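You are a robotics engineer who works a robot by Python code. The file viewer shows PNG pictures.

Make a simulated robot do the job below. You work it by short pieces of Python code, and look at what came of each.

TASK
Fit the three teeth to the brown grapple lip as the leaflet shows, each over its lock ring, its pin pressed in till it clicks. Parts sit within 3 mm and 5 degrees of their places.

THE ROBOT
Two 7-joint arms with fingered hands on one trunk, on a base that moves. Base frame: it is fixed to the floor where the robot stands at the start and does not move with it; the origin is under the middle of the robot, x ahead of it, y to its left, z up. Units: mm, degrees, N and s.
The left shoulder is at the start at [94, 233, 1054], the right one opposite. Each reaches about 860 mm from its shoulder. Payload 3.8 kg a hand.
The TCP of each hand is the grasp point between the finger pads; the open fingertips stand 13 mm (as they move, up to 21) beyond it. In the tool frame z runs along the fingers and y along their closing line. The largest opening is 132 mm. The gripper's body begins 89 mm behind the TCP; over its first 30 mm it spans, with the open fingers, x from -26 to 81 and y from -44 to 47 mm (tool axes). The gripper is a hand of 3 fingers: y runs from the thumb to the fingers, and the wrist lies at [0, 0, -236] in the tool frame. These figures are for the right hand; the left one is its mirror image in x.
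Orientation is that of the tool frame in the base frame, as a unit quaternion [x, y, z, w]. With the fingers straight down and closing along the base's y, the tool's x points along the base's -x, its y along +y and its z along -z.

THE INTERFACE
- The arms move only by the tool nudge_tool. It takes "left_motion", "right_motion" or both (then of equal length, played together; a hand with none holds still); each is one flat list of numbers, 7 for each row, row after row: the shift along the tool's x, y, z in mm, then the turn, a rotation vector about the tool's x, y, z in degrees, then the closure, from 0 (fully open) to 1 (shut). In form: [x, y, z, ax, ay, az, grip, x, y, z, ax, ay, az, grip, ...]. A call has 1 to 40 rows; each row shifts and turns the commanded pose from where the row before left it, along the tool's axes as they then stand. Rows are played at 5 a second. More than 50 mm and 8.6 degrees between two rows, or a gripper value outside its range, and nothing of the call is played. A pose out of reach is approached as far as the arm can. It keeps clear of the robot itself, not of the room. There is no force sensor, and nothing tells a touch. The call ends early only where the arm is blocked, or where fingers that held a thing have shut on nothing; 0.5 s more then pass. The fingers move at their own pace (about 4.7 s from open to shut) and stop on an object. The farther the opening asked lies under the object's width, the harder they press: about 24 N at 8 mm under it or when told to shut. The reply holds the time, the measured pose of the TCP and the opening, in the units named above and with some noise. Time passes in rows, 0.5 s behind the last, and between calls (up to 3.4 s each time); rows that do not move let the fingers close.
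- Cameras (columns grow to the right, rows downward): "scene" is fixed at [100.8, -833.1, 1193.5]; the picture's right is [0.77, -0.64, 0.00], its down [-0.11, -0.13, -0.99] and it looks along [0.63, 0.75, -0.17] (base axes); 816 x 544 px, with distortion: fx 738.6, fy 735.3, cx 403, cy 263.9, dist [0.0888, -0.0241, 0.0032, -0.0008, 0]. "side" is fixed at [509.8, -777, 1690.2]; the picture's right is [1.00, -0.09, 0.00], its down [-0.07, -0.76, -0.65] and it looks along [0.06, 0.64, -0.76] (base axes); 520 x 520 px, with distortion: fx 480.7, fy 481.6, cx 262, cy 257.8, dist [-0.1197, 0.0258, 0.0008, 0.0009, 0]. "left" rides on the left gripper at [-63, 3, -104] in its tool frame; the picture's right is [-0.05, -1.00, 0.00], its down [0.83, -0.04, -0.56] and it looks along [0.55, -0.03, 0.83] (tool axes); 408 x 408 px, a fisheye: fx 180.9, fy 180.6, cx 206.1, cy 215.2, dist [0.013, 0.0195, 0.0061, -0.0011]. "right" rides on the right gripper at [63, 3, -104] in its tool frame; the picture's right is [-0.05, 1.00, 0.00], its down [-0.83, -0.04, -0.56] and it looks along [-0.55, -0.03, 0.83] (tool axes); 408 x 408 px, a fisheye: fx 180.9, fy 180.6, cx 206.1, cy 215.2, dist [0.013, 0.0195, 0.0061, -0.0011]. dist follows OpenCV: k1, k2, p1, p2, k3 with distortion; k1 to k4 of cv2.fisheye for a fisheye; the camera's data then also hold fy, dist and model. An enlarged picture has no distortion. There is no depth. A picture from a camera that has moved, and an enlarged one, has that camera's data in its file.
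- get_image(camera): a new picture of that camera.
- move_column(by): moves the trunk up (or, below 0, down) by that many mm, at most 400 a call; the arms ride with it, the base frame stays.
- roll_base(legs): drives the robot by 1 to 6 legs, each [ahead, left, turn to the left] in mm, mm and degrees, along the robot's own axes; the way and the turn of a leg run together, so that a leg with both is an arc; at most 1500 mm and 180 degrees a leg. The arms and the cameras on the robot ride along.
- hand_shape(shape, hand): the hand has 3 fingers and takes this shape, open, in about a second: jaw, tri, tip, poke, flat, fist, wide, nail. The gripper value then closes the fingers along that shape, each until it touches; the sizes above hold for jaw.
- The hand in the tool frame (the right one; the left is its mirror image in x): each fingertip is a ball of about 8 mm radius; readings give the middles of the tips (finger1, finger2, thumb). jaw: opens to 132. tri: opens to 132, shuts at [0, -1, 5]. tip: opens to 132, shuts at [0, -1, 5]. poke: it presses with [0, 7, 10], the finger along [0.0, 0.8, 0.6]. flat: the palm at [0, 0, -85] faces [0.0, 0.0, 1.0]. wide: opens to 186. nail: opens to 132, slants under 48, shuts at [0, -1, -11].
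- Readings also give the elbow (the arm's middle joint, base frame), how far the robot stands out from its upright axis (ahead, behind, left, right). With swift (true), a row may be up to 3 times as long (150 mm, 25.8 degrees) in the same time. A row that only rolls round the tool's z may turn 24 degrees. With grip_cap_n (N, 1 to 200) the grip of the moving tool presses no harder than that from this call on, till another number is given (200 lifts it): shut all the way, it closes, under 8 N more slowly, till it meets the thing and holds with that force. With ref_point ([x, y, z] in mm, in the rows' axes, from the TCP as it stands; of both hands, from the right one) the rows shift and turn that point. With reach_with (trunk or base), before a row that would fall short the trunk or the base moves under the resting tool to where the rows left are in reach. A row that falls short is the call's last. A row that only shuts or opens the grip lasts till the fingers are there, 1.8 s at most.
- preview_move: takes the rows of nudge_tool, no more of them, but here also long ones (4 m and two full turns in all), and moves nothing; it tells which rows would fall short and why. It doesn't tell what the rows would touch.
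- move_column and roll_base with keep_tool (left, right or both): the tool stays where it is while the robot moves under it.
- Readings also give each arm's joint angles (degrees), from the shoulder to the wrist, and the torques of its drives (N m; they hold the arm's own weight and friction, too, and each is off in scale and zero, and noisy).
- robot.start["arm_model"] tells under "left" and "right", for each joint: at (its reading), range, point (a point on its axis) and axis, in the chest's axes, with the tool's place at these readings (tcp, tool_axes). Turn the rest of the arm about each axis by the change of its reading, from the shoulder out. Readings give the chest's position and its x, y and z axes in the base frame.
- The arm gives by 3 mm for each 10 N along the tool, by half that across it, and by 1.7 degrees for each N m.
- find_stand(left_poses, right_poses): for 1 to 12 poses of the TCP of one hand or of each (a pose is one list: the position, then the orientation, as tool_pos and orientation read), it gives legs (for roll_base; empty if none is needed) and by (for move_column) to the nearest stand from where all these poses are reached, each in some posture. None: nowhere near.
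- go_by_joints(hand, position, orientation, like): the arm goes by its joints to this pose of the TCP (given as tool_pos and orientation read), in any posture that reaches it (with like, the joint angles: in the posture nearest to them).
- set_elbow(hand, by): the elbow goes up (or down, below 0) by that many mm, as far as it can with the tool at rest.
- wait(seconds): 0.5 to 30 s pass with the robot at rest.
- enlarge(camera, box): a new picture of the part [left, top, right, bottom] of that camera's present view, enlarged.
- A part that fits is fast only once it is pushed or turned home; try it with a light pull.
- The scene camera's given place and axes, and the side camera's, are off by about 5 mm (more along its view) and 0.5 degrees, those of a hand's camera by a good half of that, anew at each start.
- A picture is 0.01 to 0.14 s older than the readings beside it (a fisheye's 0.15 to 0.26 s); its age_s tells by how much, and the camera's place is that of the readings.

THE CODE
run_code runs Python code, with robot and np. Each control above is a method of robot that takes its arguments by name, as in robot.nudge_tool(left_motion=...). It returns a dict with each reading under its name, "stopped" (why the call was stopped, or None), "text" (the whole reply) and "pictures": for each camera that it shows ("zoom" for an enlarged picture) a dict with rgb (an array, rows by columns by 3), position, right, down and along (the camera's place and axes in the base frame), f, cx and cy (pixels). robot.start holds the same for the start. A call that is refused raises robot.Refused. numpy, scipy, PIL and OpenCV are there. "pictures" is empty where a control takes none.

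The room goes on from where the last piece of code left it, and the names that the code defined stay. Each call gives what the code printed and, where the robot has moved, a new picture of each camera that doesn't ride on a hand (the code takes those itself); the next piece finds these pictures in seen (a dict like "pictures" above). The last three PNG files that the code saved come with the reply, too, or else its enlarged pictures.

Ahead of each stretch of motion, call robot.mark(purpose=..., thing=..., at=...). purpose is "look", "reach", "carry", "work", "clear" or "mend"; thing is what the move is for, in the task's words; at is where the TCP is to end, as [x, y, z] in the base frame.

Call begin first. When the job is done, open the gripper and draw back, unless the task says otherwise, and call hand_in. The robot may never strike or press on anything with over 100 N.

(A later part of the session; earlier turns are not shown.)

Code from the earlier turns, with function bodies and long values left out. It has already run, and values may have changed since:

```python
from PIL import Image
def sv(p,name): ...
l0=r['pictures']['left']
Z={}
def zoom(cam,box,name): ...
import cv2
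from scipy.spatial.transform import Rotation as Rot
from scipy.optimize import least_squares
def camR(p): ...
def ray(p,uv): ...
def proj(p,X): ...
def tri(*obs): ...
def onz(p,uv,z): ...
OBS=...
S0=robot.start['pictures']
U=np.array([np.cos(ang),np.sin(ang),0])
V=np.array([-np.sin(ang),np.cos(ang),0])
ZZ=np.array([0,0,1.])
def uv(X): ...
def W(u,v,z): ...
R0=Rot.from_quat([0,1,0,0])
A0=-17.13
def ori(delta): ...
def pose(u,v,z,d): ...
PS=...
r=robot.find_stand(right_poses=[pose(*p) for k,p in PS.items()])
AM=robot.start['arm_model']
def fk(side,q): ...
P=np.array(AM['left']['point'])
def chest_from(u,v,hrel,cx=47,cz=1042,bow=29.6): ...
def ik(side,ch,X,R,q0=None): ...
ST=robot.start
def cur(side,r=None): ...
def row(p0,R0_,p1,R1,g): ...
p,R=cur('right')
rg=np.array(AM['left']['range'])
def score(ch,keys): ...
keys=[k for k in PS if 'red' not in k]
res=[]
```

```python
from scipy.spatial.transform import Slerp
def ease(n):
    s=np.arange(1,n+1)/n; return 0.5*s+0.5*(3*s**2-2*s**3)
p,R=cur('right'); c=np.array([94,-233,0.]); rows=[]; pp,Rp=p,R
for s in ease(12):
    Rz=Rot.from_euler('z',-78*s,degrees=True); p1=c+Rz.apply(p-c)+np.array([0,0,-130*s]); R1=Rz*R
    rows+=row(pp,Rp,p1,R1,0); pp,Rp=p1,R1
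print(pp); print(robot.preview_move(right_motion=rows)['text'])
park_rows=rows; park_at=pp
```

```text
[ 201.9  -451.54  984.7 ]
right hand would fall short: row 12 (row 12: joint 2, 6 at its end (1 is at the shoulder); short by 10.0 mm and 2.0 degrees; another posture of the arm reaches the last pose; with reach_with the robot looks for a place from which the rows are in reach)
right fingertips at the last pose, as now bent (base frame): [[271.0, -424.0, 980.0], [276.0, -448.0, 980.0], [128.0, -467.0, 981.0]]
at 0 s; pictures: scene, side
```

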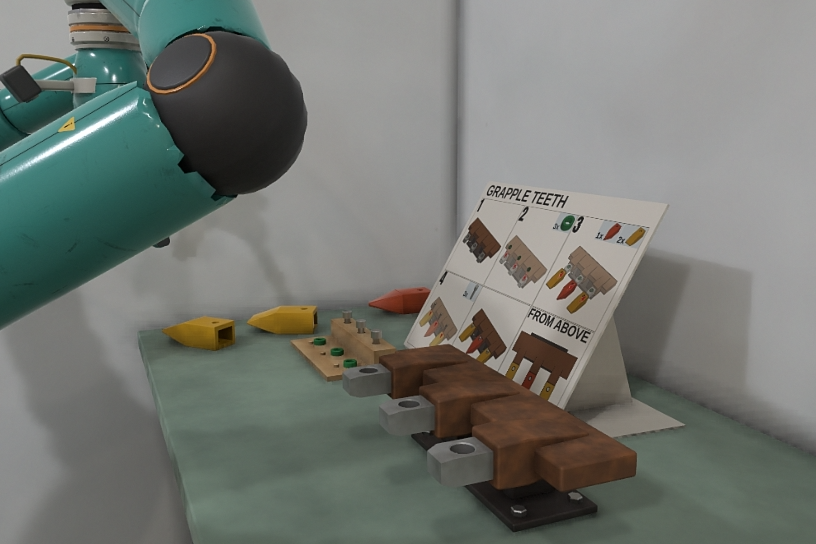

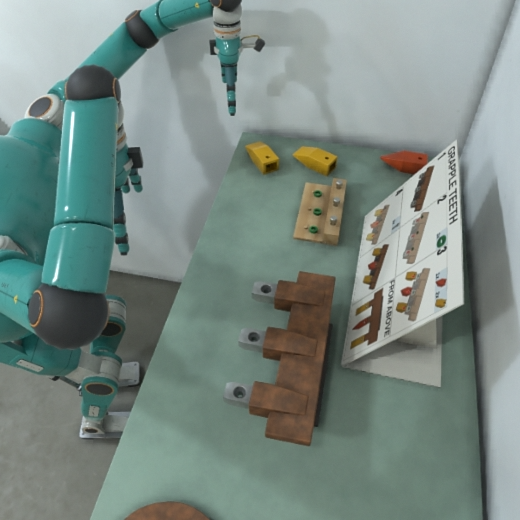

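```python
ch0=(np.array(ST['chest position']),np.array(ST['chest axes']).T)
def wfk(side,q,ch):
    t,R,P=fk(side,q); return ch[0]+ch[1]@t,ch[1]@R,ch[0]+P@ch[1].T
q0=np.array(AM['right']['at'])
print(wfk('right',q0,ch0)[0])
for q1 in [[40,25,-30,30,135,-20,0],[40,30,-53,40,135,-30,0],[60,40,-53,60,135,-50,0],[20,30,-30,70,135,-40,0]]:
    q1=np.array(q1,float); t1,R1,P1=wfk('right',q1,ch0); t0=wfk('right',q0,ch0)[0]
    print(q1,'tcp',t1.round(0),'z',R1[:,2],'x',R1[:,0],'el',P1[3].round(0))
    for s in np.linspace(0,1,7):
        t,R,P=wfk('right',q0+(q1-q0)*s,ch0); d=(t1-t0)/np.linalg.norm(t1-t0); dev=np.linalg.norm(np.cross(t-t0,d))
        print('   ',uv(t).round(0),'wr',uv(P[5]).round(0),'el',uv(P[3]).round(0),round(dev))
```

```text
[ 328.57 -171.6  1114.7 ]
[ 40.  25. -30.  30. 135. -20.   0.] tcp [ 452. -275.  298.] z [ 0.54  0.35 -0.77] x [0.82 0.01 0.58] el [ 171. -336.  735.]
    [ 365.  -67. 1115.] wr [ 365.  -67. 1351.] el [ 413. -324. 1205.] 0
    [ 397.   38. 1089.] wr [ 486.  -33. 1296.] el [ 454. -288. 1143.] 111
    [ 468.  125. 1047.] wr [ 596.  -20. 1182.] el [ 475. -264. 1059.] 218
    [572. 170. 948.] wr [ 666.  -36. 1016.] el [ 467. -252.  962.] 306
    [661. 148. 769.] wr [669. -83. 818.] el [ 427. -253.  868.] 335
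    [661.  43. 527.] wr [ 585. -158.  625.] el [ 357. -261.  788.] 244
    [ 513. -129.  298.] wr [ 416. -245.  480.] el [ 262. -271.  735.] 0
[ 40.  30. -53.  40. 135. -30.   0.] tcp [ 358. -178.  300.] z [ 0.22  0.62 -0.75] x [0.76 0.37 0.53] el [ 165. -356.  740.]
    [ 365.  -67. 1115.] wr [ 365.  -67. 1351.] el [ 413. -324. 1205.] 0
    [ 397.   24. 1065.] wr [ 488.  -27. 1277.] el [ 453. -292. 1142.] 96
    [451. 100. 988.] wr [ 589.   -9. 1146.] el [ 473. -271. 1058.] 186
    [513. 144. 865.] wr [642. -22. 972.] el [ 465. -263.  963.] 252
    [550. 136. 690.] wr [629. -66. 781.] el [ 426. -267.  871.] 264
    [520.  65. 485.] wr [ 542. -136.  606.] el [ 356. -278.  793.] 185
    [395. -64. 300.] wr [ 388. -220.  478.] el [ 263. -291.  740.] 0
[ 60.  40. -53.  60. 135. -50.   0.] tcp [512. -56. 549.] z [ 0.04  0.9  -0.43] x [0.32 0.39 0.86] el [ 273. -378.  809.]
    [ 365.  -67. 1115.] wr [ 365.  -67. 1351.] el [ 413. -324. 1205.] 0
    [ 387.    3. 1073.] wr [ 461.  -33. 1295.] el [ 446. -298. 1157.] 56
    [ 420.   65. 1020.] wr [ 546.  -13. 1204.] el [ 468. -280. 1094.] 104
    [461. 115. 943.] wr [ 608.   -9. 1082.] el [ 473. -269. 1021.] 134
    [501. 141. 838.] wr [635. -25. 940.] el [ 459. -267.  945.] 135
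    [522. 137. 703.] wr [620. -59. 791.] el [ 425. -272.  872.] 94
    [506.  97. 549.] wr [ 559. -110.  650.] el [ 372. -281.  809.] 0
[ 20.  30. -30.  70. 135. -40.   0.] tcp [ 341. -101.  442.] z [ 0.39  0.86 -0.34] x [ 0.71 -0.05  0.7 ] el [  58. -382.  738.]
    [ 365.  -67. 1115.] wr [ 365.  -67. 1351.] el [ 413. -324. 1205.] 0
    [ 378.    9. 1051.] wr [ 470.  -29. 1266.] el [ 456. -295. 1130.] 71
    [396.  74. 980.] wr [ 551.  -14. 1136.] el [ 470. -282. 1032.] 131
    [423. 119. 891.] wr [590. -28. 973.] el [ 448. -286.  926.] 172
    [447. 130. 768.] wr [569. -71. 797.] el [ 385. -304.  831.] 181
    [437.  93. 610.] wr [ 480. -138.  637.] el [ 287. -327.  765.] 133
    [356.   4. 442.] wr [ 327. -217.  521.] el [ 168. -348.  738.] 0
at 0 s; pictures: none, as the robot has not moved
```

```python
def bez(P,s):
    P=[np.array(x,float) for x in P]
    while len(P)>1: P=[a+(b-a)*s for a,b in zip(P,P[1:])]
    return P[0]
p,R=cur('right')
cands={}
for name,ctrl,yaw in [('a',[(300,-600,1000),(60,-600,650)],-78),('b',[(280,-650,1000),(120,-750,600),(40,-480,330)],-78),('c',[(280,-560,1000),(60,-620,800)],-90),('d',[(280,-560,1000),(80,-560,880)],-90),('e',[(280,-650,1000),(40,-600,450)],-90)]:
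    rows=[];pp,Rp=p,R
    for s in ease(32):
        p1=bez([p]+ctrl,s); R1=Rot.from_euler('z',yaw*s,degrees=True)*R
        rows+=row(pp,Rp,p1,R1,0); pp,Rp=p1,R1
    cands[name]=rows
    print(name,robot.preview_move(right_motion=rows)['text'][:400])
```

```text
a right hand would fall short: row 17, 18, 19, 20, 21, 22, 23, 24, 25, 26, 27, 28, 29, 30, 31, 32 (row 17: joint 2 at its end (1 is at the shoulder); short by 17.0 mm and 2.0 degrees; another posture of the arm reaches the last pose; with reach_with the robot looks for a place from which the rows are in reach)
right fingertips at the last pose, as now bent (base frame): [[129.0, -572.0, 646.0], [134
b right hand would fall short: row 12, 13, 14, 15, 16, 17, 18, 19, 20, 21, 22, 23, 24, 25 (row 12: joint 2 at its end (1 is at the shoulder); short by 10.0 mm and 1.0 degrees; another posture of the arm reaches the last pose; with reach_with the robot looks for a place from which the rows are in reach)
right fingertips at the last pose, as now bent (base frame): [[109.0, -453.0, 326.0], [114.0, -476
c right hand would fall short: row 18, 19, 20, 21, 22, 23, 24, 25, 26, 27, 28, 29, 30, 31, 32 (row 18: joint 2, 6 at its end (1 is at the shoulder); short by 26.0 mm and 4.0 degrees; another posture of the arm reaches the last pose; with reach_with the robot looks for a place from which the rows are in reach)
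right fingertips at the last pose, as now bent (base frame): [[133.0, -607.0, 796.0], [133.
d right hand would fall short: row 19, 20, 21, 22, 23, 24, 25, 26, 27, 28, 29, 30, 31, 32 (row 19: joint 2, 6 at its end (1 is at the shoulder); short by 20.0 mm and 3.0 degrees; another posture of the arm reaches the last pose; with reach_with the robot looks for a place from which the rows are in reach)
right fingertips at the last pose, as now bent (base frame): [[153.0, -548.0, 876.0], [153.0, -
e right hand would fall short: row 15, 16, 17, 18, 19, 20, 21, 22, 23, 24, 25, 26, 27, 28, 29, 30, 31, 32 (row 15: joint 2 at its end (1 is at the shoulder); short by 8.0 mm and 1.0 degrees; another posture of the arm reaches the last pose; with reach_with the robot looks for a place from which the rows are in reach)
right fingertips at the last pose, as now bent (base frame): [[113.0, -587.0, 446.0
at 0 s; pictures: scene, side
```

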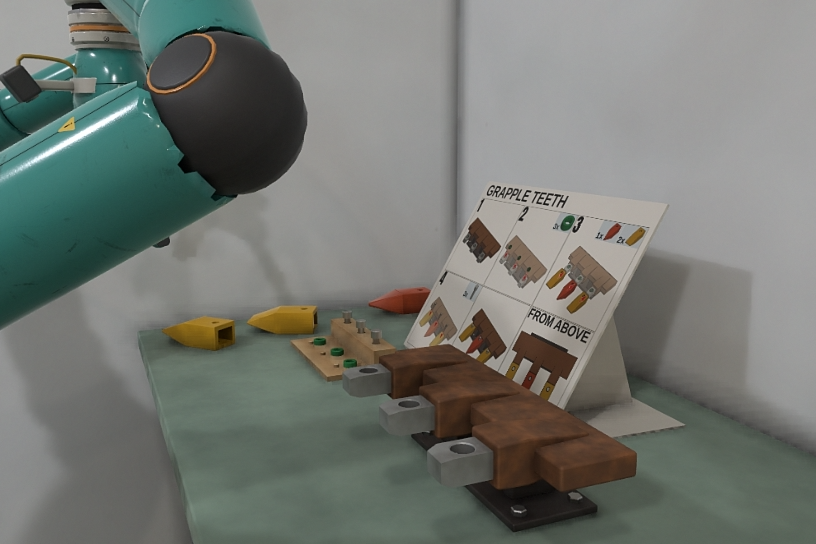

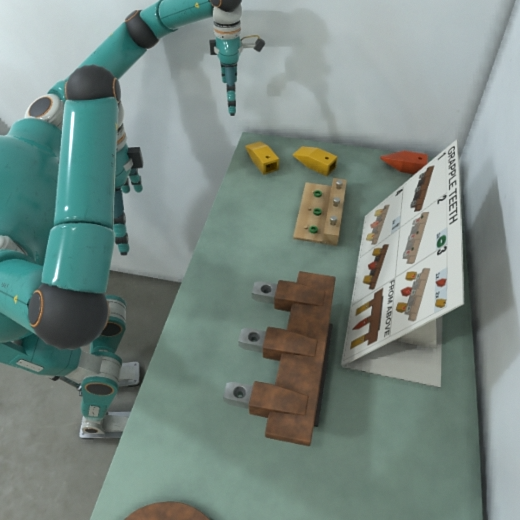

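```python
p,R=cur('right'); rows=[];pp,Rp=p,R
for s in ease(10):
    p1=bez([p,(330,-340,1100),(235,-450,1085)],s); R1=Rot.from_euler('z',-60*s,degrees=True)*R
    rows+=row(pp,Rp,p1,R1,0); pp,Rp=p1,R1
t=robot.preview_move(right_motion=rows)['text']; print(t)
if 'short' not in t:
    robot.mark(purpose='clear',thing='idle right hand, out of the way of the grapple lip',at=list(pp))
    ST=robot.nudge_tool(right_motion=rows); print(ST['stopped'],ST['right_tool_pos'],ST['right_elbow'])
    robot.mark(purpose='reach',thing='lock ring',at=[525,275,1171])
    ST=robot.move_column(by=100); print(ST['text'])
```

```text
right hand would fall short: row 5, 6, 7, 8, 9, 10 (row 5: joint 1, 6 at its end (1 is at the shoulder); short by 35.0 mm and 7.0 degrees; another posture of the arm reaches the last pose; with reach_with the robot looks for a place from which the rows are in reach)
right fingertips at the last pose, as now bent (base frame): [[292.0, -402.0, 1081.0], [304.0, -423.0, 1081.0], [169.0, -487.0, 1082.0]]
at 0 s; pictures: scene, side
```

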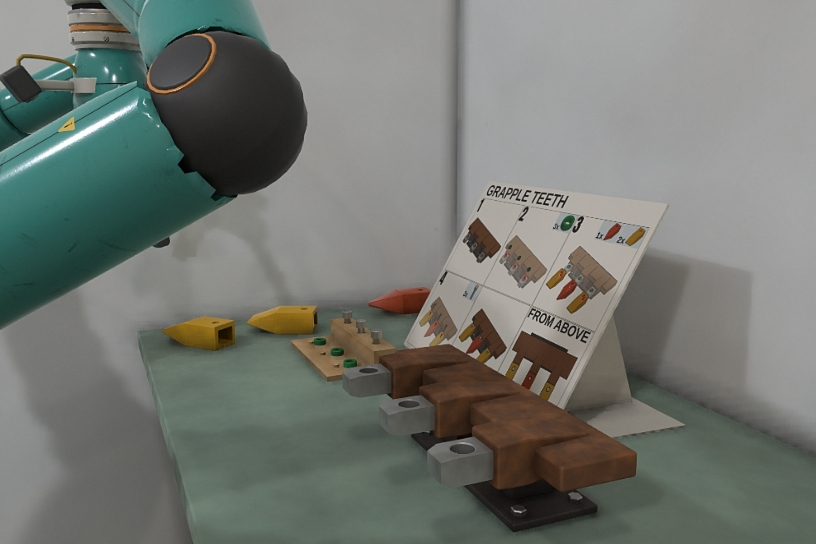

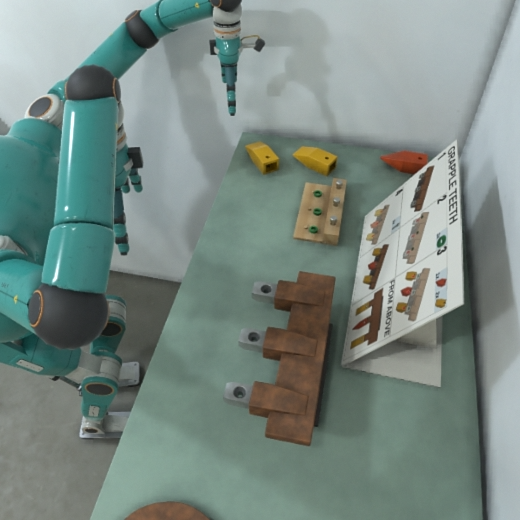

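```python
robot.mark(purpose='reach',thing='lock ring',at=[525,275,1171])
ST=robot.move_column(by=100); print(ST['text'])
p,R=cur('right'); cands={}
for name,wend,yaw,tilt in [('a',(235,-450,1400),-60,0),('b',(200,-440,1380),-70,25),('c',(200,-440,1340),-70,45),('d',(150,-440,1340),-80,45),('e',(235,-430,1370),-60,15)]:
    rows=[];pp,Rp=p,R; w0=p+R.apply([0,0,-236])
    for s in ease(14):
        w=bez([w0,(320,-340,(w0[2]+wend[2])/2-10),wend],s); R1=Rot.from_euler('z',yaw*s,degrees=True)*Rot.from_euler('y',-tilt*s,degrees=True)*R; p1=w+R1.apply([0,0,236])
        rows+=row(pp,Rp,p1,R1,0); pp,Rp=p1,R1
    cands[name]=(rows,pp); print(name,pp,robot.preview_move(right_motion=rows)['text'][:200])
```

```text
t: 1.8
left_tool_pos: [528.1, 275.4, 1168.8]
left_orientation: [-0.001, 1.0, -0.001, -0.002]
left_finger_gap: 132.1
left_shape: jaw
left_fingertips: [[-11.9, 74.3, 4.8], [11.6, 74.0, 4.6], [-0.5, -75.2, 4.0]]
left_joint angles: [116.1, 66.8, -64.0, 74.5, -76.7, 115.0, -51.5]
left_joint torques: [14.45, 5.14, 5.58, -0.53, 0.0, -0.02, 0.01]
left_elbow: [299.2, 420.4, 1275.4]
right_tool_pos: [330.5, -173.3, 1213.5]
right_orientation: [0.0, 1.0, -0.001, -0.001]
right_finger_gap: 131.8
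right_shape: jaw
right_fingertips: [[12.0, 73.7, 4.8], [-11.9, 73.8, 4.7], [0.0, -75.1, 4.3]]
right_joint angles: [122.8, 70.3, -51.3, 111.4, 129.5, -115.2, -7.3]
right_joint torques: [10.32, 2.94, 4.38, -2.74, 0.01, -0.14, -0.04]
right_elbow: [272.5, -428.5, 1310.5]
trunk travel left (down, up): [-443.0, 38.0]
robot x, y, heading: [2.5, 1.9, -0.0]
stands out: [615.0, 280.0, 488.0, 499.0]
chest position: [14.2, 0.3, 1147.4]
chest axes: [[0.9584, 0.0, -0.2854], [0.0, 1.0, 0.0], [0.2854, 0.0, 0.9584]]
a [ 234.36 -449.83 1164.  ] every row is in reach
right fingertips at the last pose, as now bent (base frame): [[292.0, -401.0, 1160.0], [304.0, -422.0, 1160.0], [168.0, -486.0, 1161.0]]
b [ 233.52 -533.48 1165.91] every row is in reach
right fingertips at the last pose, as now bent (base frame): [[299.0, -499.0, 1157.0], [307.0, -519.0, 1167.0], [163.0, -560.0, 1163.0]]
c [ 256.52 -596.66 1172.79] every row is in reach
right fingertips at the last pose, as now bent (base frame): [[323.0, -566.0, 1161.0], [329.0, -582.0, 1178.0], [186.0, -624.0, 1170.0]]
d [ 178.46 -604.09 1172.79] right hand would fall short: row 14 (row 14: joint 2, 6 at its end (1 is at the shoulder); short by 8.0 mm and 1.0 degrees; another posture of the arm reaches the last pose; with reach_with the robot 
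e [ 264.9  -482.74 1141.92] every row is in reach
right fingertips at the last pose, as now bent (base frame): [[323.0, -436.0, 1135.0], [335.0, -456.0, 1141.0], [200.0, -520.0, 1139.0]]
at 2 s; pictures: scene, side
```

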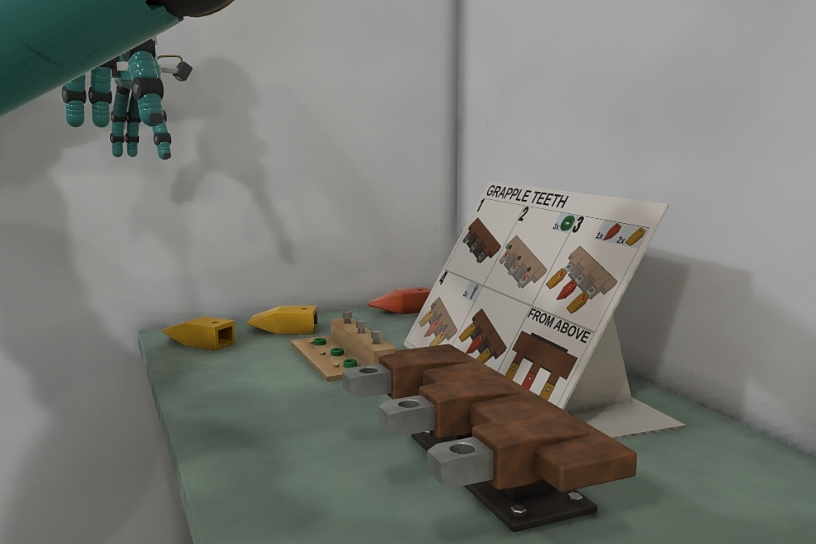

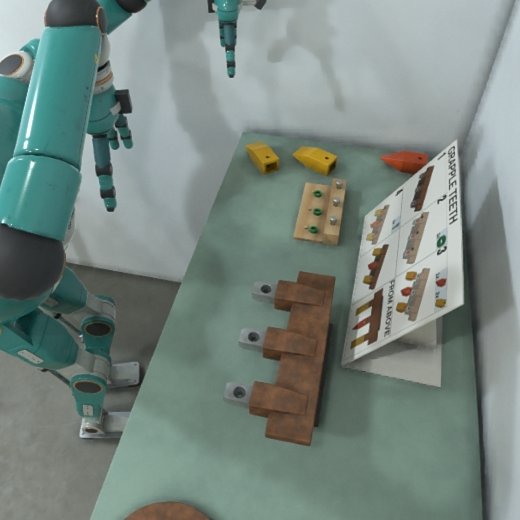

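```python
FULL={'scene':S0['scene'],'side':S0['side']}
def look(cam,X,name,mag=6,save=True):
    if cam in FULL: p=FULL[cam]
    else: p=robot.get_image(camera=cam)['pictures'][cam]
    H,Wd=p['rgb'].shape[:2]; c=proj(p,X)[0]; w=Wd/mag;h=H/mag
    x0=float(np.clip(c[0]-w/2,0,Wd-w)); y0=float(np.clip(c[1]-h/2,0,H-h))
    r=robot.enlarge(camera=cam,box=[round(x0),round(y0),round(x0+w),round(y0+h)]); q=r['pictures']['zoom']; q['cam']=cam; q['ST']=ST; Z[name]=q
    if save: sv(q,name+'.png')
    return q
def sheet(names,fn='sheet.png',scale=1):
    ims=[np.asarray(Z[n]['rgb'] if isinstance(n,str) else n).astype(np.uint8) for n in names]; H=max(i.shape[0] for i in ims)
    im=np.hstack([np.pad(i,((0,H-i.shape[0]),(0,0),(0,0))) for i in ims])
    if scale!=1: im=cv2.resize(im,None,fx=scale,fy=scale,interpolation=cv2.INTER_CUBIC)
    Image.fromarray(im).save(fn)
def tips(side='left',r=None):
    r=r or ST; p,R=cur(side,r); return p+R.apply(np.array(r[side+'_fingertips']))
look('scene',cur('left')[0],'c1_sl',save=False); look('scene',cur('right')[0],'c1_sr',save=False)
look('side',cur('left')[0],'c1_dl',save=False); look('side',cur('right')[0],'c1_dr',5,save=False)
look('left',[617,243,896],'c1_yA',save=False); look('left',[719,52,873],'c1_tray',save=False); look('left',[567,-223,942],'c1_n1',save=False)
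sheet(['c1_sl','c1_sr'],'a.png'); sheet(['c1_yA','c1_tray','c1_n1'],'b.png')
rows,pp=cands['a']
robot.mark(purpose='clear',thing='idle right hand, away from the grapple lip',at=list(pp))
ST=robot.nudge_tool(right_motion=rows); print(ST['stopped'],ST['right_tool_pos'],ST['right_elbow'])
b=W(185,-95,0); print(b)
Rh=Rot.from_euler('z',A0,degrees=True)
robot.mark(purpose='reach',thing='lock ring',at=list(b+Rh.apply(cur('left')[0])))
ST=robot.roll_base(legs=[[b[0]-2.5,b[1]-2,A0]]); print(ST['text'])
```

```text
None [232.7, -449.7, 1165.2] [-31.1, -517.7, 1280.6]
[ 148.81 -145.28    0.  ]
t: 7.4
left_tool_pos: [704.2, -64.2, 1171.8]
left_orientation: [0.152, 0.988, -0.001, 0.001]
left_finger_gap: 132.1
left_shape: jaw
left_fingertips: [[-11.9, 74.3, 4.8], [11.6, 74.0, 4.6], [-0.5, -75.2, 4.0]]
left_joint angles: [116.3, 66.9, -63.9, 74.6, -76.7, 115.1, -51.4]
left_joint torques: [13.67, 4.5, 5.48, -0.3, 0.13, -0.24, 0.03]
left_elbow: [531.5, 141.1, 1275.5]
right_tool_pos: [205.8, -666.5, 1166.7]
right_orientation: [0.626, 0.78, 0.002, -0.001]
right_finger_gap: 131.8
right_shape: jaw
right_fingertips: [[12.0, 73.7, 4.8], [-11.9, 73.8, 4.7], [0.0, -75.1, 4.3]]
right_joint angles: [96.0, 133.0, -49.8, 118.2, 127.6, -110.2, -10.0]
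right_joint torques: [-0.21, 2.56, 4.46, -2.54, -0.2, -0.01, -0.06]
right_elbow: [-69.8, -658.4, 1284.6]
trunk travel left (down, up): [-443.0, 38.0]
robot x, y, heading: [118.1, -173.0, -17.6]
stands out: [612.0, 280.0, 490.0, 595.0]
chest position: [131.3, -173.3, 1148.9]
chest axes: [[0.9138, -0.2903, -0.2842], [0.3025, 0.9532, -0.001], [0.2712, -0.085, 0.9588]]
at 7 s; pictures: scene, side, a.png, b.png
```

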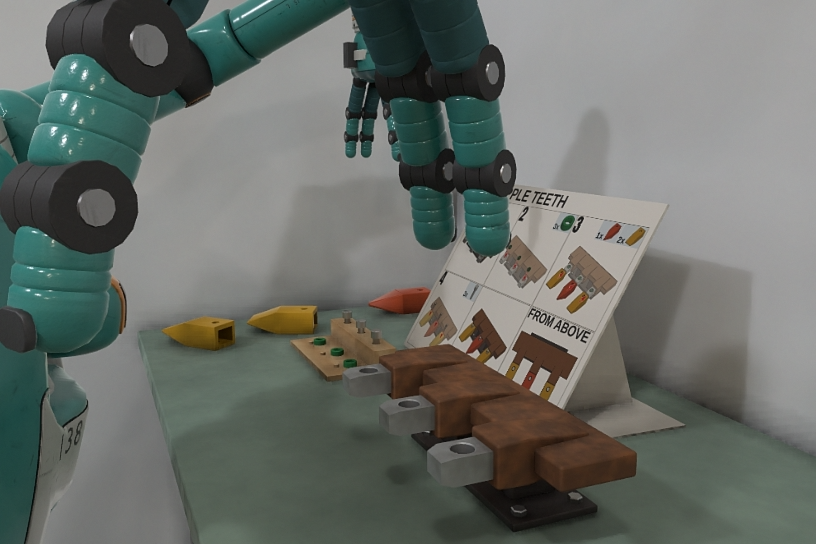

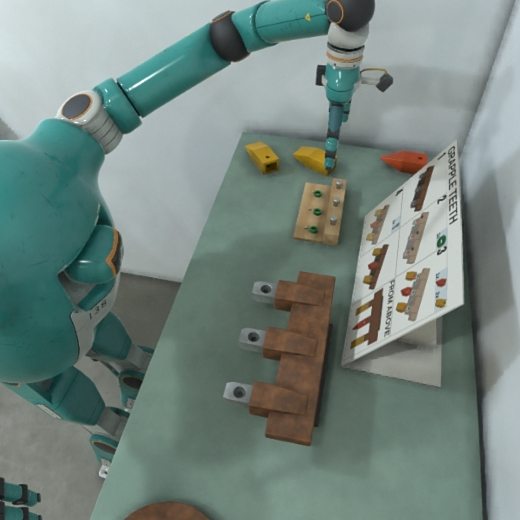

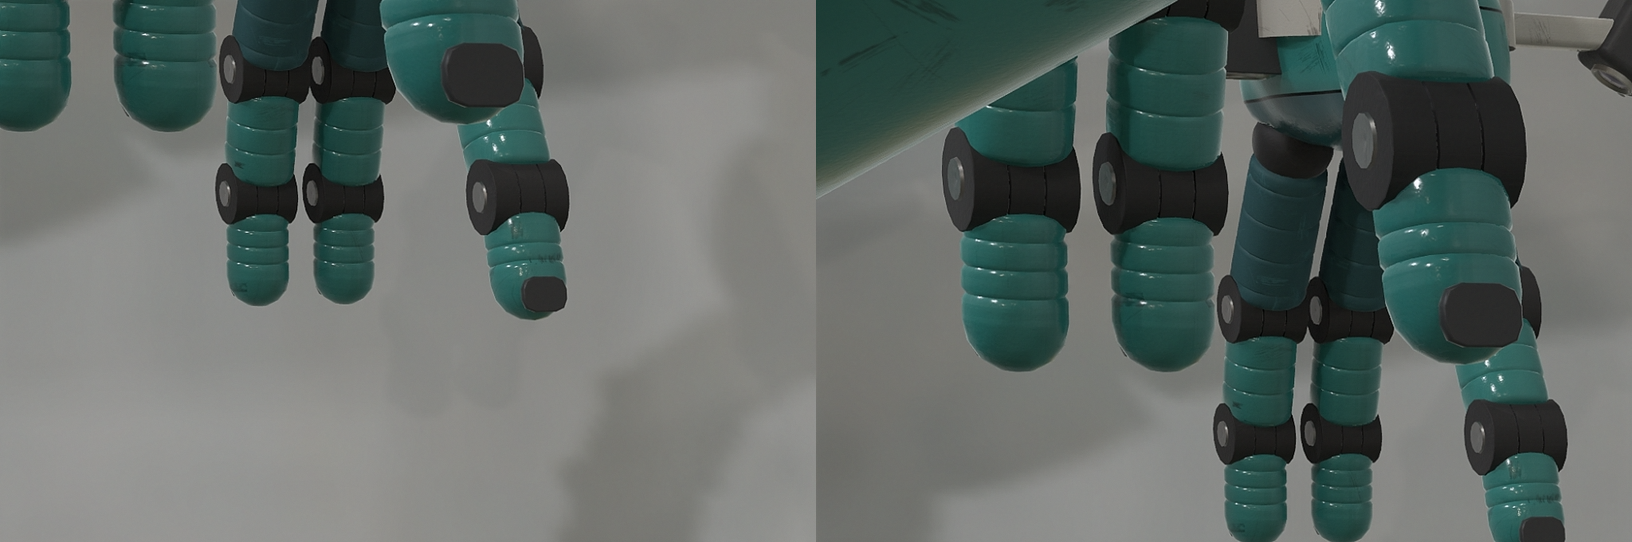

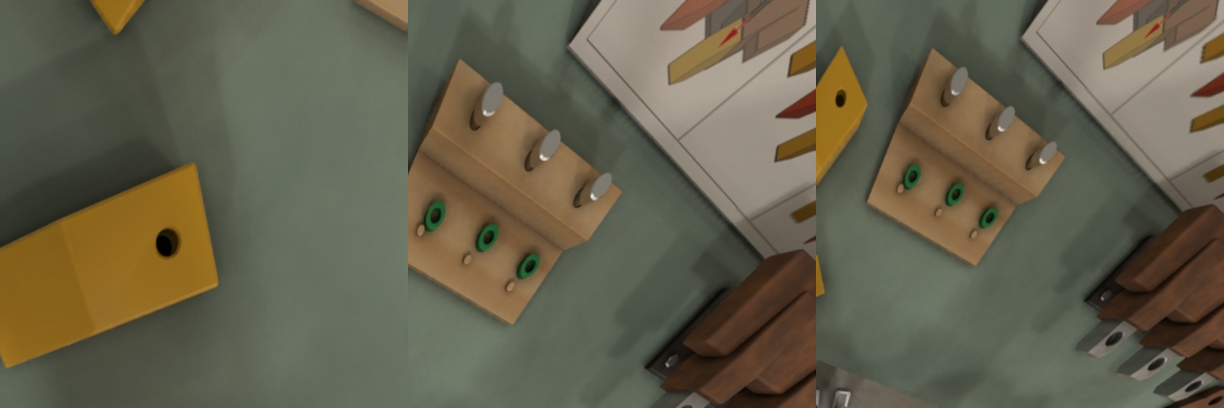

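```python
LASTH={}
def hlook(X,name,mag=6,save=False,cam='left'):
    if LASTH.get('t')!=ST['t']:
        LASTH['p']=robot.get_image(camera=cam)['pictures'][cam]; LASTH['t']=ST['t']
    p=LASTH['p']; c=proj(p,X)[0]
    K=np.array([[p['f'],0,p['cx']],[0,p['fy'],p['cy']],[0,0,1]])
    best=None
    for w in range(8,200):
        x0=round(c[0]-w/2);y0=round(c[1]-w/2); box=[max(x0,0),max(y0,0),min(x0+w,408),min(y0+w,408)]
        pts=np.array([[[box[0],box[1]],[box[2],box[1]],[box[0],box[3]],[box[2],box[3]]]],float)
        un=cv2.fisheye.undistortPoints(pts,K,np.array(p['dist']))[0]
        m=408/np.ptp(un,axis=0).max()/p['f']; best=box
        if m<=mag: break
    r=robot.enlarge(camera=cam,box=best); q=r['pictures']['zoom']; q['cam']=cam; q['ST']=ST; Z[name]=q
    if save: sv(q,name+'.png')
    return q
look('scene',cur('left')[0],'c2_sl',save=False); look('side',cur('left')[0],'c2_dl',save=False)
hlook([735,50,885],'c2_tray',3.5); hlook([567,-223,942],'c2_n1'); hlook([520,-375,942],'c2_n23',4); hlook([690,235,896],'c2_y',2)
sheet(['c2_sl','c2_dl'],'a.png'); sheet(['c2_tray','c2_n1','c2_n23','c2_y'],'b.png'); sheet(['c1_dl','c1_dr','d_hand'],'c.png')
for n in ['c2_tray','c2_n1','c2_n23','c2_y']: print(Z[n]['position'].tolist(),Z[n]['along'].tolist(),Z[n]['right'].tolist(),Z[n]['f'])
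r=robot.get_image(camera='left'); print(r['text'], r.keys())
p,R=cur('left'); print(R.inv().apply(Z['c2_n1']['position']-p))
for n in ['c1_yA']:
    p,R=cur('left',Z[n]['ST']); print(R.inv().apply(Z[n]['position']-p))
p,R=cur('left',robot.start); print(R.inv().apply(l0['position']-p))
```

```text
[766.1, -80.3, 1278.1] [-0.5368, 0.1361, -0.8327] [-0.2507, -0.9681, 0.0034] 628.3
[766.1, -80.3, 1278.1] [-0.5368, 0.1361, -0.8327] [-0.2507, -0.9681, 0.0034] 1073.7
[766.1, -80.3, 1278.1] [-0.5368, 0.1361, -0.8327] [-0.2507, -0.9681, 0.0034] 720.5
[766.1, -80.3, 1278.1] [-0.5368, 0.1361, -0.8327] [-0.2507, -0.9681, 0.0034] 360.4
taken dict_keys(['stopped', 'text', 'taken', 'pictures'])
[ -64.12    3.07 -106.16]
[ -63.49    4.26 -105.56]
[ -64.01    2.58 -105.79]
at 7 s; pictures: a.png, b.png, c.png
```

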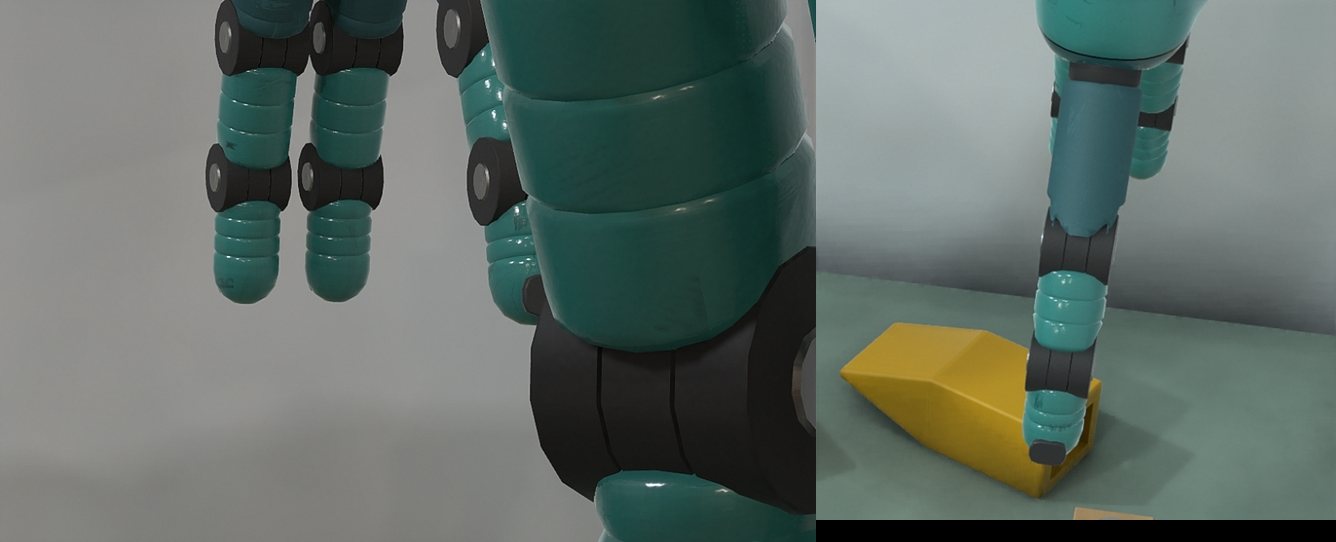

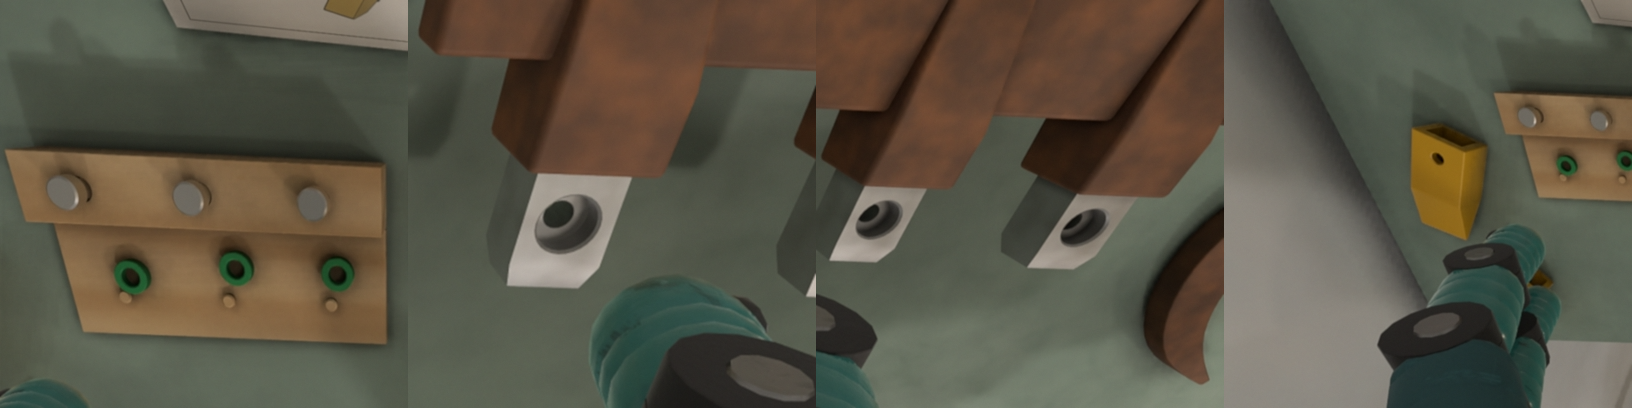

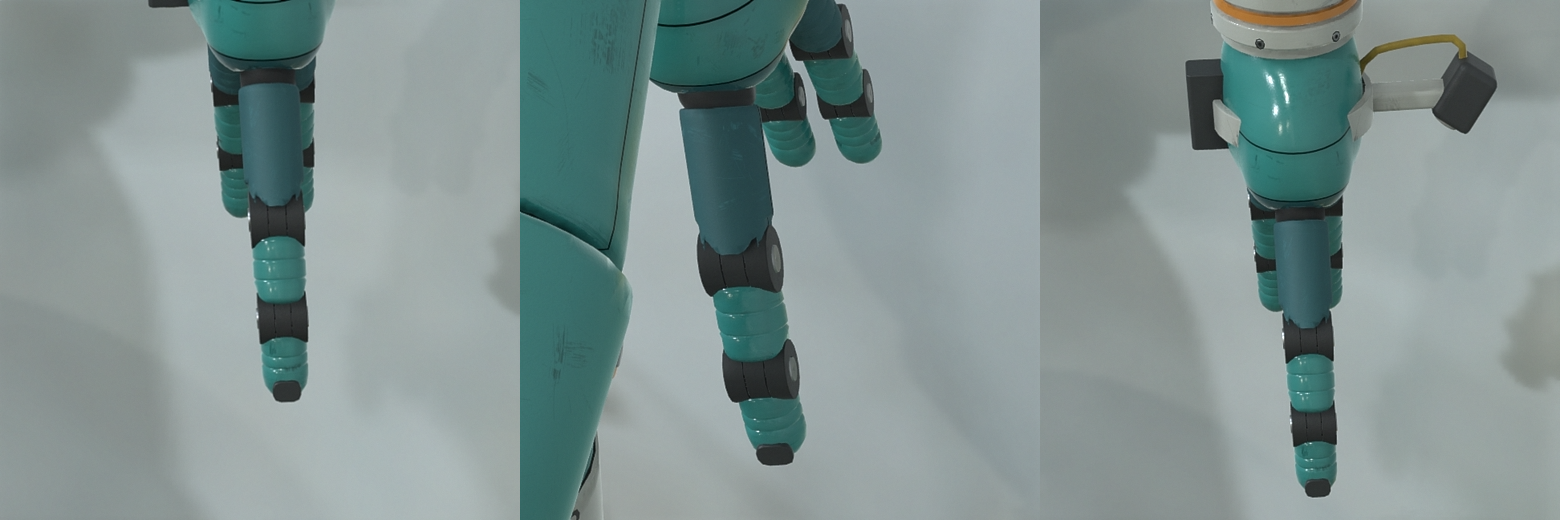

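```python
for n in ['d_hand']: Z[n]['ST']=robot.start
for n,p in Z.items():
    if 'cam' not in p: p['cam']='scene' if abs(p['position'][0]-100.8)<0.1 else ('side' if abs(p['position'][0]-509.8)<0.1 else 'left'); p.setdefault('ST',robot.start)
def add(k,n,uv_): OBS.setdefault(k,[]); OBS[k]=[o for o in OBS[k] if o[0]!=n]+[(n,uv_)]
for k,x in dict(ring1=(131.5,275.5),ring2=(236,268),ring3=(337.5,272),pin1=(64,191),pin2=(189.5,197),pin3=(313,202),blockA=(5,149),blockC=(385,165),blockB=(385,237),trayA=(83,331),trayB=(387,344)).items(): add(k,'c2_tray',x)
add('n1','c2_n1',(160.5,223)); add('n1tipL','c2_n1',(99.5,285.5)); add('n1tipR','c2_n1',(171,288))
add('n2','c2_n23',(63,218)); add('n3','c2_n23',(267,227)); add('n2tipL','c2_n23',(13,260)); add('n2tipR','c2_n23',(61,262)); add('n3tipL','c2_n23',(211,267)); add('n3tipR','c2_n23',(258,269))
add('yBhole','c2_y',(214,158)); add('yAhole','c1_yA',(167.5,243)); add('yA_c2','c1_yA',(195,164)); add('yA_c1','c1_yA',(218,285))
for k,x in dict(ring1=(27,215),ring2=(80,237),ring3=(121,265),pin1=(85,98),pin2=(142,145),pin3=(194,186),trayB=(105,325),blockA=(52,59)).items(): add(k,'c1_tray',x)
# fingertip observations: picture, hand, index, pixel
TIP=[('c1_sl','left',1,(258,275)),('c1_sl','left',0,(344.5,274)),('c1_sl','left',2,(530,283)),('c1_sr','right',0,(200,319)),('c1_sr','right',1,(348,320)),('c1_sr','right',2,(639,295)),
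('c2_sl','left',1,(246,272)),('c2_sl','left',0,(337.5,270.5)),('c2_dl','left',0,(330,159)),('c2_dl','left',2,(235,432)),('c1_dl','left',1,(238,200)),('c1_dl','left',2,(286,377)),('c1_dr','right',0,(275,146)),('c1_dr','right',1,(341,143)),('c1_dr','right',2,(257,430)),('d_hand','left',2,(276,473))]
for n,s,i,px in TIP: print(n,s,i,(proj(Z[n],tips(s,Z[n]['ST'])[i])[0]-px).round(1))
CAL={c:np.zeros(6) for c in ('scene','side','left')}; POSE={}
def corr(p,cal=None,pz=None):
    if isinstance(p,str): p=Z[p]
    c=(cal or CAL)[p['cam']]; M=camR(p); pos=np.array(p['position'])+M.T@c[:3]; M=Rot.from_rotvec(np.radians(c[3:])).as_matrix()@M
    if p['cam']=='left':
        d=(POSE if pz is None else pz).get(p['ST']['t'])
        if d is not None: pos=pos+d[:3]; M=Rot.from_rotvec(np.radians(d[3:])).as_matrix()@M
    q=dict(p); q.update(position=pos,right=M[0],down=M[1],along=M[2]); return q
PT={}
def BA(sp=0.4,sr=0.1,verbose=True):
    global CAL,POSE
    keys=[k for k in OBS if len(OBS[k])>=2]; ts=sorted({Z[n]['ST']['t'] for k in keys for n,_ in OBS[k] if Z[n]['cam']=='left'}|{Z[n]['ST']['t'] for n,*_ in TIP if Z[n]['cam']=='left'})
    x0=np.r_[CAL['scene'],CAL['side'],CAL['left'],np.zeros(6*len(ts)),np.concatenate([PT.get(k,tri(*OBS[k])[0]) for k in keys])]
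    used={n for k in keys for n,_ in OBS[k]}|{t[0] for t in TIP}
    def unpack(x):
        return {'scene':x[:6],'side':x[6:12],'left':x[12:18]},{t:x[18+6*i:24+6*i] for i,t in enumerate(ts)},x[18+6*len(ts):].reshape(-1,3)
    lab=[]
    def f(x):
        cal,pz,P=unpack(x); C={}
        for n in used:
            q=corr(n,cal,pz); C[n]=(q['position'],np.array([q['right'],q['down'],q['along']]),q['f'],np.array([q['cx'],q['cy']]))
        def pr(n,X):
            o,M,ff,c=C[n]; y=M@(X-o); return ff*y[:2]/y[2]+c
        r=[];lab.clear()
        for k,X in zip(keys,P):
            s=1.0 if (k[:3] in('rin','pin') or k[0]=='n' or 'hole' in k) else (1.5 if k[:4] in('bloc','tray','leaf') else 3.5)
            for n,px in OBS[k]: r+=list((pr(n,X)-px)/s); lab.append((k,n))
        for n,s,i,px in TIP: r+=list((pr(n,tips(s,Z[n]['ST'])[i])-px)/(3.5 if s=='left' else 7)); lab.append((s+str(i),n))
        r+=list(cal['scene']/[4,4,8,.5,.5,.5])+list(cal['side']/[4,4,8,.5,.5,.5])+list(cal['left']/[2.5,2.5,4,.3,.3,.3])
        for t in ts: r+=list(pz[t]/[sp,sp,sp,sr,sr,sr])
        return np.array(r)
    s=least_squares(f,x0); CAL,POSE,P=unpack(s.x); PT.update(dict(zip(keys,P)))
    print('cost',s.cost,len(s.fun)-len(x0)); print(CAL); print(POSE)
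    e=np.hypot(*s.fun[:2*len(lab)].reshape(-1,2).T); print([(l,round(v,1)) for l,v in zip(lab,e) if v>1.6])
    if verbose:
        for k in keys: print(k,uv(PT[k]))
BA()
```

```text
c1_sl left 1 [-2.8 11.1]
c1_sl left 0 [-1.1 11.8]
c1_sl left 2 [-1.7 10.8]
c1_sr right 0 [-35.2  -4. ]
c1_sr right 1 [-26.9  -3.2]
c1_sr right 2 [-32.9  -3.5]
c2_sl left 1 [ 2.8 13.9]
c2_sl left 0 [ 5.2 15. ]
c2_dl left 0 [-12.8 -10.3]
c2_dl left 2 [-8.6 -8.6]
c1_dl left 1 [-8.8 -8.8]
c1_dl left 2 [-10.2  -8. ]
c1_dr right 0 [-18.3  -5.6]
c1_dr right 1 [-14.9  -6.7]
c1_dr right 2 [-16.1  -0.4]
d_hand left 2 [-10.   -4.4]
cost 1255.7214226054086 136
{'scene': array([ -6.09,   1.19, -14.4 ,   0.28,  -0.4 ,  -0.42]), 'side': array([-1.85, -2.31, -4.27,  0.03,  0.11,  0.07]), 'left': array([ 0.29, -6.23,  4.11,  0.6 , -0.61,  0.09])}
{1.8: array([-0.08, -0.36, -0.17,  0.26, -0.4 , -0.01]), 7.4: array([ 0.29,  0.28,  0.05, -0.19,  0.34,  0.02])}
[(('ring1', 'd_tray'), np.float64(2.5)), (('ring1', 'c2_tray'), np.float64(2.6)), (('ring1', 'c1_tray'), np.float64(3.9)), (('ring2', 'c2_tray'), np.float64(3.1)), (('ring2', 'c1_tray'), np.float64(2.4)), (('ring3', 'c2_tray'), np.float64(1.7)), (('pin1', 's_tray'), np.float64(3.3)), (('pin1', 'd_tray'), np.float64(3.7)), (('pin1', 'c2_tray'), np.float64(2.5)), (('pin1', 'c1_tray'), np.float64(6.1)), (('pin2', 's_tray'), np.float64(2.8)), (('pin2', 'd_tray'), np.float64(1.8)), (('pin2', 'c2_tray'), np.float64(2.8)), (('pin2', 'c1_tray'), np.float64(4.3)), (('pin3', 'c2_tray'), np.float64(2.8)), (('blockA', 's_tray'), np.float64(18.6)), (('blockA', 'd_tray'), np.float64(20.3)), (('blockA', 'c2_tray'), np.float64(26.4)), (('blockA', 'c1_tray'), np.float64(26.7)), (('blockB', 'c2_tray'), np.float64(2.4)), (('blockC', 'd_tray'), np.float64(2.2)), (('blockC',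 'c2_tray'), np.float64(2.0)), (('trayA', 'c2_tray'), np.float64(2.5)), (('trayB', 'c2_tray'), np.float64(2.5)), (('n2', 'c2_n23'), np.float64(1.7)), (('n3tipR', 'c2_n23'), np.float64(2.0)), (('yAhole', 'd_teeth'), np.float64(2.9)), (('yAhole', 'c1_yA'), np.float64(1.9)), (('yBhole', 'd_teeth'), np.float64(2.3)), (('yBhole', 'c2_y'), np.float64(2.6))]
ring1 [662.41 332.85 866.24]
ring2 [670.09 268.26 865.87]
ring3 [669.73 206.83 865.11]
pin1 [711.84 339.99 905.69]
pin2 [712.35 276.   905.36]
pin3 [712.88 211.82 904.95]
blockA [707.46 386.73 883.7 ]
blockB [695.37 176.5  885.48]
blockC [730.13 177.33 885.16]
trayA [625.13 374.9  858.87]
trayB [625.45 176.71 857.29]
trayB0 [626.05 177.98 849.2 ]
n1 [605.43 -41.54 935.14]
n2 [ 605.45 -151.95  934.76]
n3 [ 605.34 -262.36  934.47]
n1tipR [579.17 -55.07 932.37]
n1tipL [579.16 -28.92 932.52]
n2tipR [ 579.34 -165.45  932.02]
n2tipL [ 579.2  -138.99  931.75]
n3tipR [ 579.04 -276.25  931.78]
n3tipL [ 579.09 -249.82  931.87]
n3tipRb [ 579.1  -276.09  913.72]
yAhole [513.85 417.45 891.4 ]
yBhole [669.49 446.98 891.11]
yA_c1 [508.31 388.33 890.68]
yA_c2 [543.81 417.08 891.11]
yA_c1b [509.1  393.75 850.22]
yA_t1 [437.28 480.09 871.5 ]
yB_c1 [678.25 420.24 889.12]
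yB_c2 [697.8  462.15 890.02]
yB_c1b [678.35 421.75 850.86]
yB_t1 [575.1  469.81 870.55]
rhole [919.55 505.22 890.39]
rtip [814.61 510.15 871.06]
rsh1 [872.75 481.41 891.11]
rsh2 [876.61 529.39 890.56]
rc2 [940.51 529.55 889.66]
leafTL [ 938.43  279.11 1115.38]
leafTR [ 923.97 -139.82 1114.68]
leafBL [789.57 287.19 854.23]
at 7 s; pictures: none, as the robot has not moved
```

```python
OBS['blockA']=OBS['blockA'][:2]; add('blockA','c2_tray',(26,221))
BA()
```

```text
cost 33.12784951347642 134
{'scene': array([ -5.63,  -1.19, -12.14,   0.37,  -0.36,  -0.31]), 'side': array([-2.46, -1.88, -2.02, -0.03,  0.06,  0.08]), 'left': array([ 1.37, -0.53,  2.38, -0.32, -0.07, -0.15])}
{1.8: array([-0.27, -0.05,  0.07,  0.1 , -0.01, -0.05]), 7.4: array([ 0.26, -0.07, -0.1 , -0.13,  0.  ,  0.04])}
[(('pin1', 'd_tray'), np.float64(1.6)), (('pin3', 'd_tray'), np.float64(1.6)), (('blockC', 'd_tray'), np.float64(2.1)), (('blockC', 'c2_tray'), np.float64(2.0))]
ring1 [663.31 334.44 866.12]
ring2 [670.73 269.19 866.09]
ring3 [670.15 207.31 865.61]
pin1 [713.07 341.32 906.11]
pin2 [713.07 276.64 905.92]
pin3 [713.21 211.95 905.67]
blockA [695.58 376.4  886.65]
blockB [695.65 176.69 886.19]
blockC [730.44 177.53 885.9 ]
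trayA [625.84 376.99 858.31]
trayB [625.85 177.24 857.78]
trayB0 [626.28 178.22 849.93]
n1 [605.55 -41.9  936.6 ]
n2 [ 605.58 -152.    936.48]
n3 [ 605.54 -262.04  936.4 ]
n1tipR [579.42 -55.2  933.75]
n1tipL [579.41 -29.08 933.82]
n2tipR [ 579.64 -165.29  933.65]
n2tipL [ 579.49 -138.9   933.31]
n3tipR [ 579.42 -275.73  933.61]
n3tipL [ 579.44 -249.39  933.66]
n3tipRb [ 579.53 -275.65  915.64]
yAhole [514.9  420.8  890.37]
yBhole [670.22 449.92 890.27]
yA_c1 [509.14 391.3  889.79]
yA_c2 [545.15 420.17 890.28]
yA_c1b [509.48 394.85 850.  ]
yA_t1 [437.63 481.68 870.87]
yB_c1 [678.39 421.18 889.07]
yB_c2 [697.94 463.28 889.84]
yB_c1b [678.55 422.74 850.8 ]
yB_t1 [575.38 471.15 870.17]
rhole [919.48 506.43 890.32]
rtip [814.69 511.46 870.85]
rsh1 [872.69 482.51 891.08]
rsh2 [876.62 530.76 890.36]
rc2 [940.46 530.89 889.52]
leafTL [ 937.65  279.39 1115.68]
leafTR [ 922.45 -139.96 1116.05]
leafBL [789.47 287.52 854.83]
at 7 s; pictures: none, as the robot has not moved
```

```python
def oz(n,px,z): return uv(onz(corr(n),px,z))
def onplane(n,px,P0,N):
    o,d=ray(corr(n),px); return o+d*((P0-o)@N)/(d@N)
def dist(n,a,b,z): return np.linalg.norm(oz(n,a,z)-oz(n,b,z))
print('ring OD',dist('s_tray',(408.5,364),(490,364),866),'ID',dist('s_tray',(428,365),(471,365),866))
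print('bore',dist('s_n3',(270,202),(420,202),935.5),'chamfer',dist('s_n3',(262,198),(425,198),936.4))
print('pin head',dist('s_tray',(571.5,190),(637,190),904),'shaft',dist('s_tray',(585,250),(624,250),888),'block hole',dist('s_tray',(578,257),(631,257),886))
print('tooth hole',dist('s_tray',(155,52),(196,52),890.3))
for px in [(215,147),(194,249),(170.5,359)]: print('peg',oz('d_tray',px,863.5))
for px in [(124.5,298),(228.5,301),(331.5,305)]: print('peg',oz('c2_tray',px,863.5))
P3=W(605.5,-262-16,0)
for nm,px in [('top rear',(529,218)),('bot rear',(527,383)),('top cham',(292,267)),('bot cham',(292,433))]: print(nm,uv(onplane('s_n3',px,P3,V)))
print('far rear',oz('s_n3',(416,131),936.4),'near rear',oz('s_n3',(529,218),936.4),'far cham',oz('s_n3',(190,173),936.4))
for px in [(402,72),(556,192),(553,443)]: print('adapter',uv(onplane('s_n3',px,W(625.5,0,0),U)))
d=PT['pin3']-Z['s_tray']['position']; d[2]=0; d/=np.linalg.norm(d)
print('head bottom',onplane('s_tray',(604,231),PT['pin3']-8*d,d)[2])
def ortho(n,c,z,half=40,res=0.125):
    q=corr(n); N=int(2*half/res); a=(np.arange(N)-N/2+.5)*res
    vv,uu=np.meshgrid(c[1]-a,c[0]-a); X=uu[...,None]*U+vv[...,None]*V+z*ZZ
    m=proj(q,X.reshape(-1,3)).reshape(N,N,2).astype(np.float32)
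    im=cv2.remap(np.asarray(q['rgb']).astype(np.uint8),m[...,0],m[...,1],cv2.INTER_CUBIC); return im
sheet([ortho('c1_yA',(500,440),890.2,70,0.28),ortho('d_teeth',(500,440),890.2,70,0.28),ortho('d_teeth',(640,465),890.2,70,0.28)],'a.png')
sheet([ortho('c2_y',(640,465),890.2,70,0.28),ortho('d_red',(880,505),890.2,70,0.28),ortho('c2_tray',(680,300),866,70,0.28)],'b.png')
```

```text
ring OD 19.994980273224535 ID 10.541786020890068
bore 20.76192062956122 chamfer 22.53070894440296
pin head 16.27441044478149 shaft 9.731941856422546 block hole 13.237423740823907
tooth hole 12.096237547022126
peg [650.56 341.43 863.5 ]
peg [650.81 276.62 863.5 ]
peg [650.72 211.32 863.5 ]
peg [649.03 342.67 863.5 ]
peg [650.02 277.33 863.5 ]
peg [650.38 212.22 863.5 ]
top rear [ 625.74 -278.    936.41]
bot rear [ 625.91 -278.    912.17]
top cham [ 589.38 -278.    936.12]
bot cham [ 589.58 -278.    912.24]
far rear [ 625.74 -245.98  936.4 ] near rear [ 625.76 -277.97  936.4 ] far cham [ 589.82 -245.88  936.4 ]
adapter [ 625.5  -242.05  943.89]
adapter [ 625.5  -285.39  943.27]
adapter [ 625.5  -285.89  907.06]
head bottom 895.5028943597022
at 7 s; pictures: a.png, b.png
```

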